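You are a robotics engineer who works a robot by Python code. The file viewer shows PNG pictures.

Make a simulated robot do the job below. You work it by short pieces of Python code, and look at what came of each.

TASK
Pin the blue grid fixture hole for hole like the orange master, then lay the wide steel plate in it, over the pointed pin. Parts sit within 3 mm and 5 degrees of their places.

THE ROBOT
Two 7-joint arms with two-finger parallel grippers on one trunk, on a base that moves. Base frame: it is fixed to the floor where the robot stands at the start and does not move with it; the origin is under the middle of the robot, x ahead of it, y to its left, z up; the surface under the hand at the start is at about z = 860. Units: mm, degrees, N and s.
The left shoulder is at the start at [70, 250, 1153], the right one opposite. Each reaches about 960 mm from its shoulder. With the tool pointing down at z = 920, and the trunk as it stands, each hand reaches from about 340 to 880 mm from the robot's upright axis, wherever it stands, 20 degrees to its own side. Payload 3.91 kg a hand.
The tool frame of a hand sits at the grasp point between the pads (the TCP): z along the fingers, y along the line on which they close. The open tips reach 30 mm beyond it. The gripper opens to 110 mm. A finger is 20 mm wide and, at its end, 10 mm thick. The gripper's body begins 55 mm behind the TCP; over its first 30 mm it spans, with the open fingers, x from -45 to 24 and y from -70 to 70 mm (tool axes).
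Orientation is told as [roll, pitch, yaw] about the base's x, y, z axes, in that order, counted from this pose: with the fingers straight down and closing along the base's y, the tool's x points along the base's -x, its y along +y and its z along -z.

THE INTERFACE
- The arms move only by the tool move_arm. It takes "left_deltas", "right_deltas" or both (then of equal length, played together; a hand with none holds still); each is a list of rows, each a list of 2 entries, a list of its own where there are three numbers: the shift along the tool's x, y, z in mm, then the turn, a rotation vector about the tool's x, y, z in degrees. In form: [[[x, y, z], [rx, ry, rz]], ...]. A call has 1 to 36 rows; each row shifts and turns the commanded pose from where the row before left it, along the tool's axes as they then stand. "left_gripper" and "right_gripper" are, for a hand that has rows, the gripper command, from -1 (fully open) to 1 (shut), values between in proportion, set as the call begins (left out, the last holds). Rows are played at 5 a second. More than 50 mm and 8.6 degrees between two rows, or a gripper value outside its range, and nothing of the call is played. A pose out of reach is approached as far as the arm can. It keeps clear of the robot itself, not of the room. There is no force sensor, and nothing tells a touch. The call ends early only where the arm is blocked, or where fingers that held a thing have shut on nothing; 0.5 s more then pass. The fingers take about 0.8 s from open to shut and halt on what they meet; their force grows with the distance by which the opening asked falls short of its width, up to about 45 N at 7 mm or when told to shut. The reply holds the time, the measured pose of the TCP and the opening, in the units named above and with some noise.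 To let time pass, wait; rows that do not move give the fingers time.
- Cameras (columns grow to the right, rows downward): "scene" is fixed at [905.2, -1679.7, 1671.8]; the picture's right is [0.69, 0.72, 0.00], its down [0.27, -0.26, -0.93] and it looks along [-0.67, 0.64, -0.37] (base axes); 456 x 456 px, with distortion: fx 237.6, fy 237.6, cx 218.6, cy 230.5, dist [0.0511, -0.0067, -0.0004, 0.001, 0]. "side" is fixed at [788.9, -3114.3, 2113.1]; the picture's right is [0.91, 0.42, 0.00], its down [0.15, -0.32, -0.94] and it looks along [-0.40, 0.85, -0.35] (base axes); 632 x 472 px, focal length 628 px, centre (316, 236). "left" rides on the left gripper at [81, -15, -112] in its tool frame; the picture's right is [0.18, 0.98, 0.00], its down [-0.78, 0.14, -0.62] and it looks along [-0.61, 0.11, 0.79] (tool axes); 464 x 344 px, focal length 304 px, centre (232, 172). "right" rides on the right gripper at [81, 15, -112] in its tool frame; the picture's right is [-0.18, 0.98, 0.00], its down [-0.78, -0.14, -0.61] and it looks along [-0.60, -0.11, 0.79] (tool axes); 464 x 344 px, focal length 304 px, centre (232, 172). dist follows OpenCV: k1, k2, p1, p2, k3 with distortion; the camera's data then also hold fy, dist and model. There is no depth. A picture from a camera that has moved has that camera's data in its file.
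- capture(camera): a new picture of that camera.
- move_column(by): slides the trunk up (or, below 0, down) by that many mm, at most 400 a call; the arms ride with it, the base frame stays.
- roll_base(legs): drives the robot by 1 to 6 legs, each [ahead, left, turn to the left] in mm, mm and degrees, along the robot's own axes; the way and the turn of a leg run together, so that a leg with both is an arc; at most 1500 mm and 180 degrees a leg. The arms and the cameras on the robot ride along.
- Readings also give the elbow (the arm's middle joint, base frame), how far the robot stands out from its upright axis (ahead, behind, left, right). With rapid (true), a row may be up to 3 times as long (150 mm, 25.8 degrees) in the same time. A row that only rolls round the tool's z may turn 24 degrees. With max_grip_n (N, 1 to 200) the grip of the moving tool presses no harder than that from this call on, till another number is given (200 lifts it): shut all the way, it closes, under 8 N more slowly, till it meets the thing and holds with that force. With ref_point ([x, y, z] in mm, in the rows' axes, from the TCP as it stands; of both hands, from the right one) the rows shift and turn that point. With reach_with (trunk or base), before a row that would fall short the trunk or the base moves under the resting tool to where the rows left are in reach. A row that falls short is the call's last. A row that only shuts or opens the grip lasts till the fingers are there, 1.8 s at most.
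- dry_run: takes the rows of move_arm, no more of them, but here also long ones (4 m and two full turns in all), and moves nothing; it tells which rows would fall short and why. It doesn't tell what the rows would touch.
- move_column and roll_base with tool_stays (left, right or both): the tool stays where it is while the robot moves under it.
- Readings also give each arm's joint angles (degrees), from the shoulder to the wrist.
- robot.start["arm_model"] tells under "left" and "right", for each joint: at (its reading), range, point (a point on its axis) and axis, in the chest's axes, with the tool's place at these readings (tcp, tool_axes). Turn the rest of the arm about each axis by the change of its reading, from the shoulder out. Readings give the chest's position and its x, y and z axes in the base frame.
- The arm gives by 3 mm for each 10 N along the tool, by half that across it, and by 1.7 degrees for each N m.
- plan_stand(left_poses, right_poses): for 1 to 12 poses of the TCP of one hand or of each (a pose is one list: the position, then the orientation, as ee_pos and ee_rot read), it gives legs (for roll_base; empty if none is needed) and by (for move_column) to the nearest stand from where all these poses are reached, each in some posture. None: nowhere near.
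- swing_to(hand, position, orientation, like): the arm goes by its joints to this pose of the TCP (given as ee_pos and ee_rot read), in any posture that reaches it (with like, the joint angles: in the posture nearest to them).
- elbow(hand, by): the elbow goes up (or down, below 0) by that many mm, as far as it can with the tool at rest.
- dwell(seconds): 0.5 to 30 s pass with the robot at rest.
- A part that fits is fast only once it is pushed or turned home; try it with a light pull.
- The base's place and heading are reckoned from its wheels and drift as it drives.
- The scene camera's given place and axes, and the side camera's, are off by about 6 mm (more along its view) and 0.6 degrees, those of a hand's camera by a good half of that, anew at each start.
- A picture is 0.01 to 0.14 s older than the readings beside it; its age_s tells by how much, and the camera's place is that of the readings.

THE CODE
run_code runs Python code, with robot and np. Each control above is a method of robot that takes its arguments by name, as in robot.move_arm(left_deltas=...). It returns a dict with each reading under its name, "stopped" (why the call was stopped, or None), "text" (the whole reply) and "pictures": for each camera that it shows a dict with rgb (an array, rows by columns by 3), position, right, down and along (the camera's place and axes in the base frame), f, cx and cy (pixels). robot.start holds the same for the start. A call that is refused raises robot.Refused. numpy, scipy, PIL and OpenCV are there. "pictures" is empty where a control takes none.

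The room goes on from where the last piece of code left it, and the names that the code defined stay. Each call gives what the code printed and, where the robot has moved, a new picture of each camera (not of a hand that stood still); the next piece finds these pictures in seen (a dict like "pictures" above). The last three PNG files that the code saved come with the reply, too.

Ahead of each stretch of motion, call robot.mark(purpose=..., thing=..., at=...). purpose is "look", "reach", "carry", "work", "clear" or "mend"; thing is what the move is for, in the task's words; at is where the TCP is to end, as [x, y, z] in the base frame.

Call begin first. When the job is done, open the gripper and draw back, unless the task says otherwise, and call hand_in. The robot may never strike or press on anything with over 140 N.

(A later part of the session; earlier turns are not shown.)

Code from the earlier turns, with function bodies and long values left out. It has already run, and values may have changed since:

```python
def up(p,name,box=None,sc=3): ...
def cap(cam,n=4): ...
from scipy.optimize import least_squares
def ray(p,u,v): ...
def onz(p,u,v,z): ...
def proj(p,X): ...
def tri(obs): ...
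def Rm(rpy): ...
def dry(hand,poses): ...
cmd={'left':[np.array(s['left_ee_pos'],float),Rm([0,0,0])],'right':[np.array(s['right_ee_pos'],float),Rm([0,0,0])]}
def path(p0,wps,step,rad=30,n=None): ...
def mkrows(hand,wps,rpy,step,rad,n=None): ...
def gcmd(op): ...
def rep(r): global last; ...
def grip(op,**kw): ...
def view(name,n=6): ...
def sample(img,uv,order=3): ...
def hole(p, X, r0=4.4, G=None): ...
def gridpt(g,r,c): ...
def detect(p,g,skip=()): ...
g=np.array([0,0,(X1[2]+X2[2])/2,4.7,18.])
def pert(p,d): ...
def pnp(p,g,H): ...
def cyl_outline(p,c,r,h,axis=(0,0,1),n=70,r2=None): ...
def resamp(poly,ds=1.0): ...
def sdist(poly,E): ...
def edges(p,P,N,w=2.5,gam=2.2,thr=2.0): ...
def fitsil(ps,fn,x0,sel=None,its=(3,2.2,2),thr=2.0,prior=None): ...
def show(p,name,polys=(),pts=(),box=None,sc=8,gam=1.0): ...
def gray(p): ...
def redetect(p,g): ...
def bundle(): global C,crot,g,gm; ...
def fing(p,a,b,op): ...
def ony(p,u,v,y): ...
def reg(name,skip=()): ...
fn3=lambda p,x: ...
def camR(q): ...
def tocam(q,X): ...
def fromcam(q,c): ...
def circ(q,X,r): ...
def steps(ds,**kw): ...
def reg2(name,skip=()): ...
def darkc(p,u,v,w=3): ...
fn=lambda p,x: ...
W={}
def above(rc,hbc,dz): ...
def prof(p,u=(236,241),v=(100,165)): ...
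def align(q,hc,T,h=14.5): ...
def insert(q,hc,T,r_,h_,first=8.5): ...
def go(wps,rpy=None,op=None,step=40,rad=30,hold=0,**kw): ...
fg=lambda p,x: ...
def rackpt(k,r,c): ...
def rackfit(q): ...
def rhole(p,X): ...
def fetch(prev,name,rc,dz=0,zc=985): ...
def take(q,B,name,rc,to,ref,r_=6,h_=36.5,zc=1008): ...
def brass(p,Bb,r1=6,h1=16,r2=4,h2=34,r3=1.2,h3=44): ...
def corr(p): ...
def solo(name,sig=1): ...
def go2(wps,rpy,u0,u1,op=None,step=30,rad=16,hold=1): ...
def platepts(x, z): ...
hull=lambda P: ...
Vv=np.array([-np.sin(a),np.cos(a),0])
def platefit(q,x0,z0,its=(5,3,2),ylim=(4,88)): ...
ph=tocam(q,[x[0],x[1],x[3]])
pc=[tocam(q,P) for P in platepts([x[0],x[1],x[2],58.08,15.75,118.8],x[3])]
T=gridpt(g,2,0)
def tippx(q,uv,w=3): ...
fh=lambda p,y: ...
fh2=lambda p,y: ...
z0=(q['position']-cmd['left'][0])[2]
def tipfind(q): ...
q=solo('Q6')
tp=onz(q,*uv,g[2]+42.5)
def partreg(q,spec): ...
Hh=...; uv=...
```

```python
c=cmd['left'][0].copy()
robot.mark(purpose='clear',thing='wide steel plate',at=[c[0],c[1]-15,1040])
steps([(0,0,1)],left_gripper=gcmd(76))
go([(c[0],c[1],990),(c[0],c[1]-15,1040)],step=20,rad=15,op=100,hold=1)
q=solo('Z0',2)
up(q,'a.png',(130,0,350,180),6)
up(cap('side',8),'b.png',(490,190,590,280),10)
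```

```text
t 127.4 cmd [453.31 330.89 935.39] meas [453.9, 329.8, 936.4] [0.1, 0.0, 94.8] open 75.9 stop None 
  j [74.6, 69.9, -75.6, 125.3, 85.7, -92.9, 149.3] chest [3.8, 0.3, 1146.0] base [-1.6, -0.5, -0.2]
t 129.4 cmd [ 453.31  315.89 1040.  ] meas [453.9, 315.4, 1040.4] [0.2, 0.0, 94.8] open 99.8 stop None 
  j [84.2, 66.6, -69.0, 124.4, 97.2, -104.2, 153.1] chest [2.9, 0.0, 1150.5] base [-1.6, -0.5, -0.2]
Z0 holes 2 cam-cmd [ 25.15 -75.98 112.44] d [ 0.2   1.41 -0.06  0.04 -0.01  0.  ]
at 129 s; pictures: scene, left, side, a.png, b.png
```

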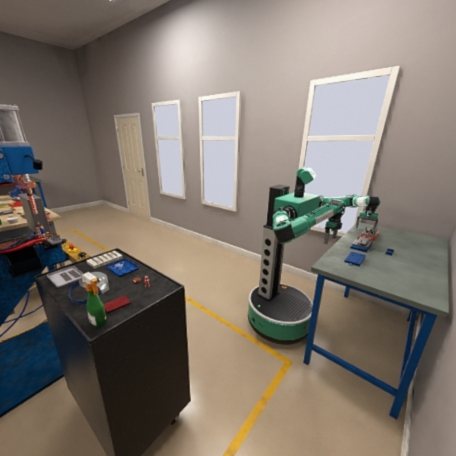

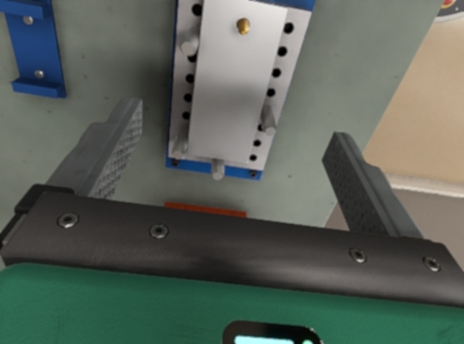

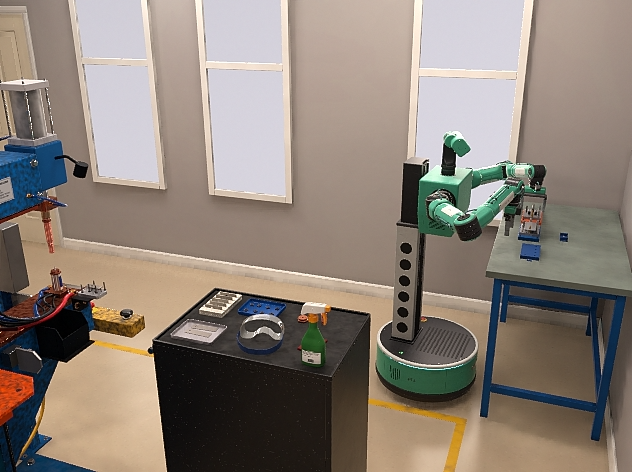

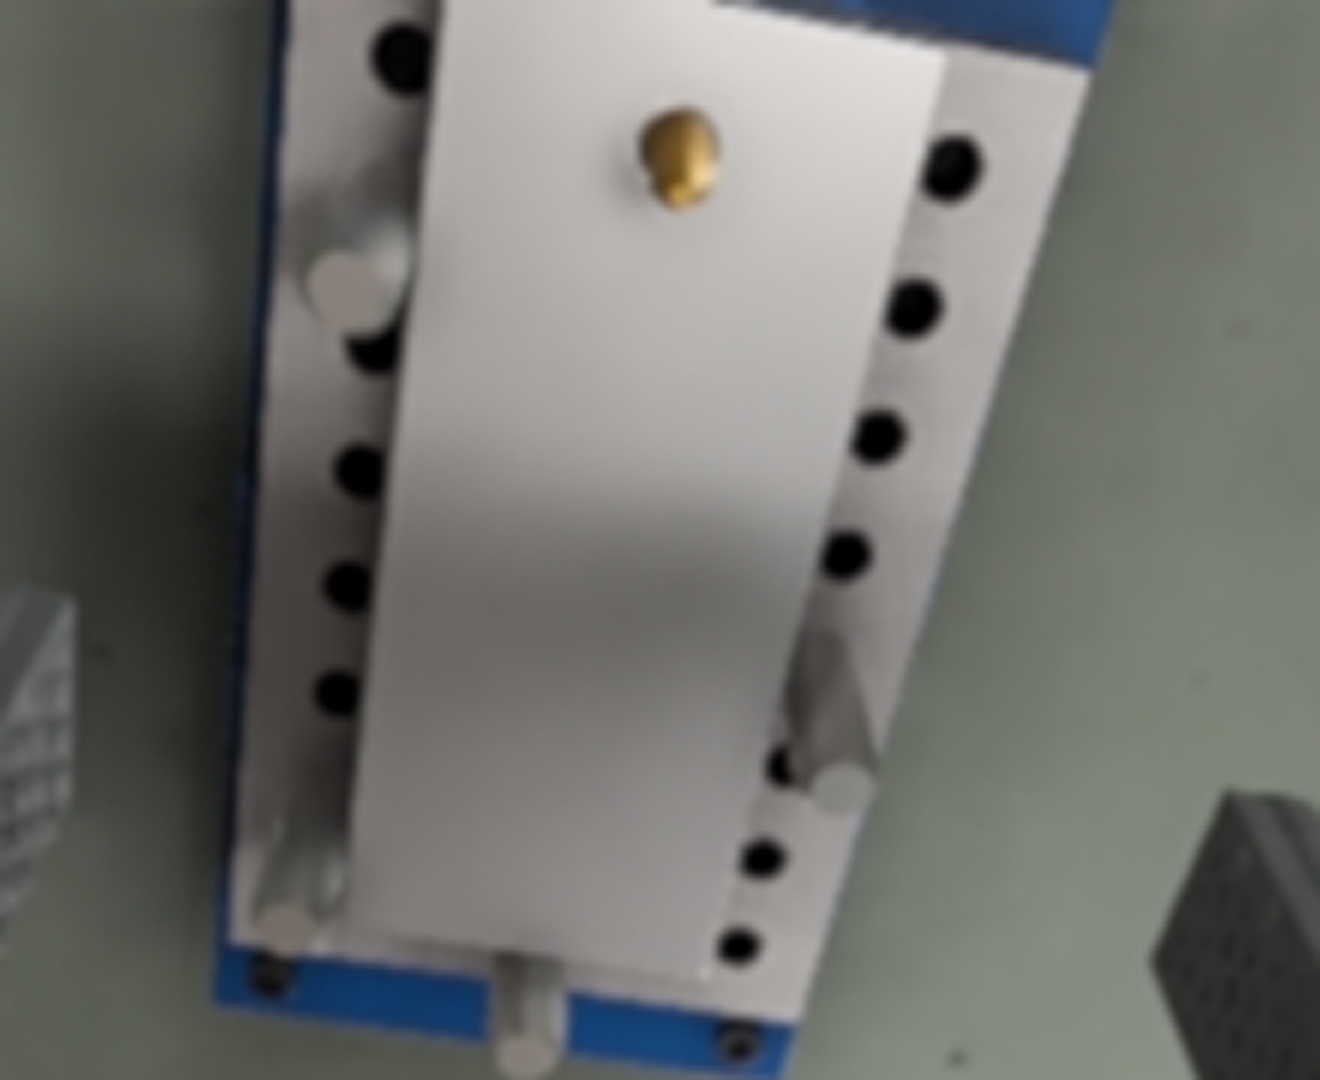

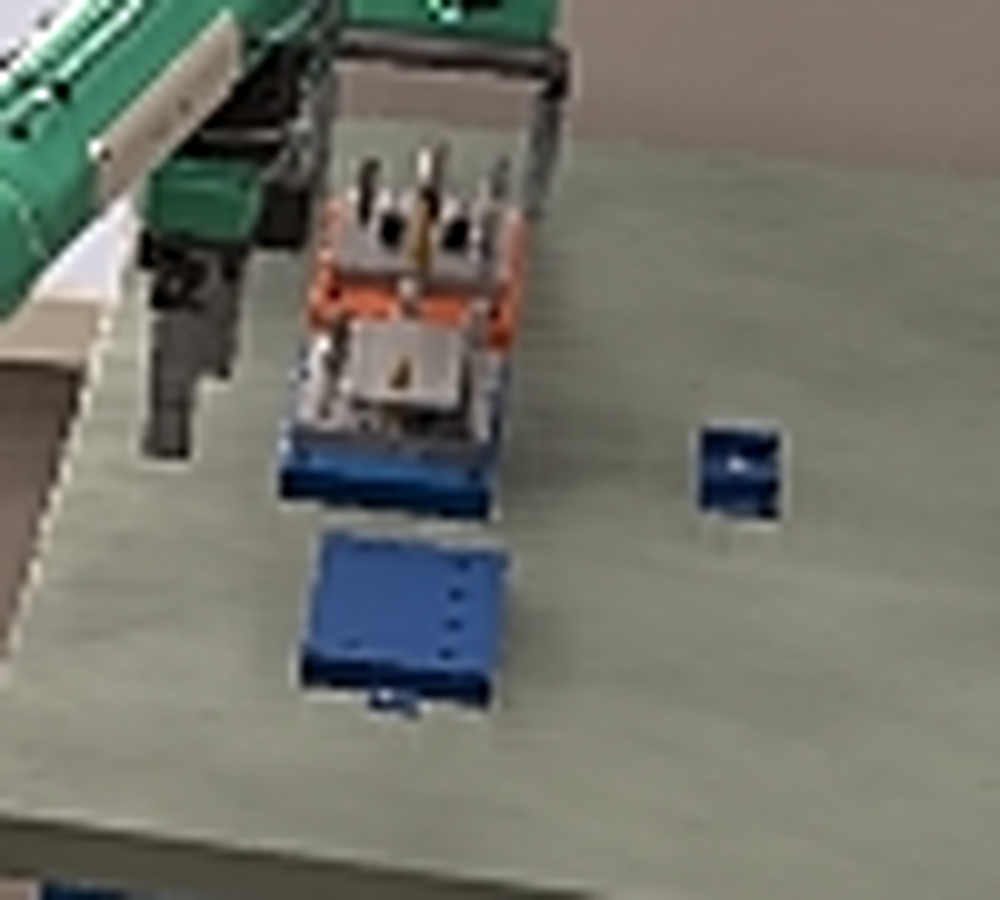

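```python
pc_old=pc;pc=[tocam(q,P) for P in platepts([T[0],T[1],g[3],58.08,15.75,118.8],g[2]+21)]
qz=partreg(q,{rc:None for rc in [(4,0),(4,3),(4,4),(4,5),(0,0),(0,1),(0,2),(0,3),(0,6),(0,7)]})
f=lambda p,x:hull(proj(p,platepts([x[0],x[1],x[2],58.08,15.75,118.8],x[3])))
x,Es,e=fitsil([qz],f,[T[0],T[1],g[3],g[2]+21],sel=lambda p,P,N:P[:,1]>4,its=(2,1.5),thr=1)
print('offset',x[:2]-T[:2],'yaw',x[2]-g[3],'top',x[3]-g[2],e)
show(qz,'a.png',[f(qz,[T[0],T[1],g[3],g[2]+21])]+[circ(qz,gridpt(g,*rc)+[0,0,38],4.4) for rc in [(0,4),(2,7),(4,1),(4,6)]]+[circ(qz,T+[0,0,42.5],1.2)],box=(130,0,350,190),sc=5);
```

```text
[ 0.92  0.01  0.09 -0.05  0.17  0.03] [42, 36, 34, 31, 28, 25, 23, 22, 18, 16] plate hole - T [  1.82 -14.27 125.74]
offset [ 1.52 -0.22] yaw 0.0343781398880898 top 21.38761032329387 0.15932462171667439
at 129 s; pictures: a.png
```

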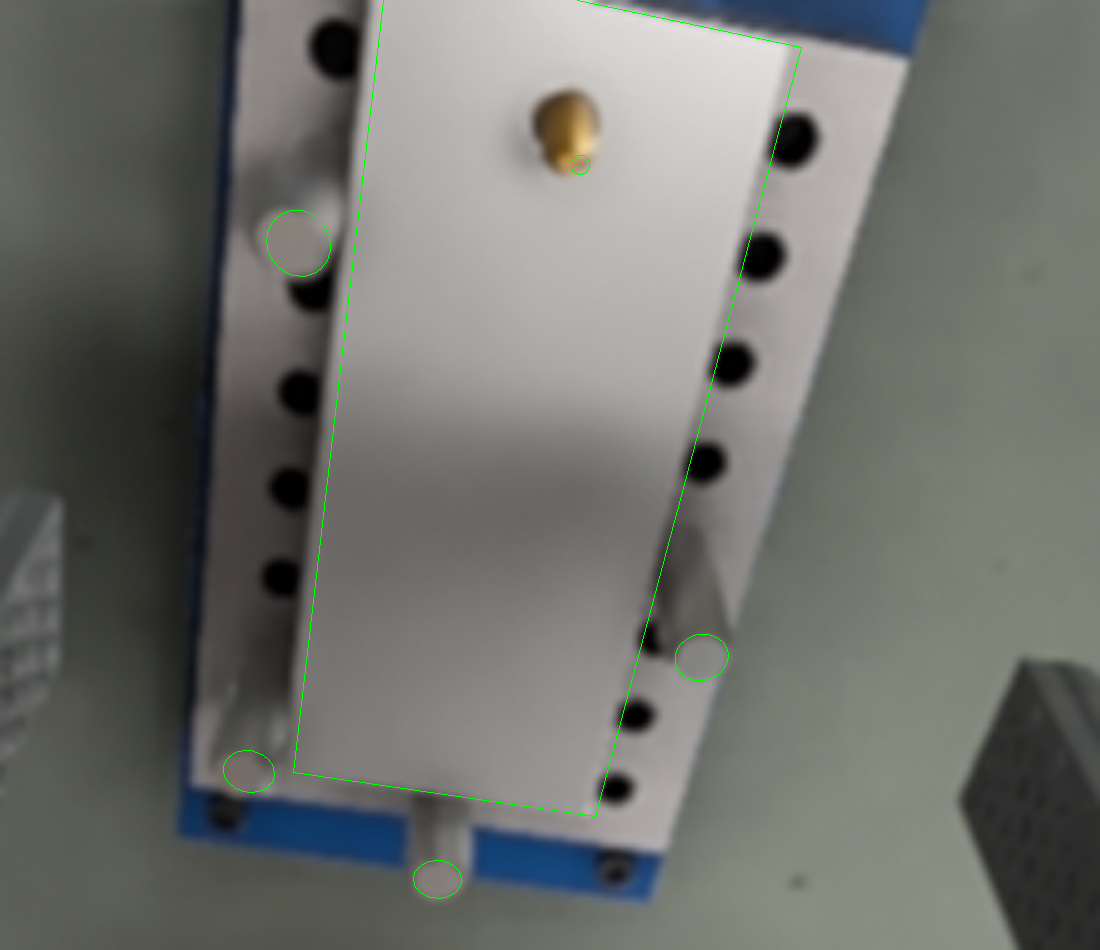

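Request:
hand_in()

```text
Handed in.
```

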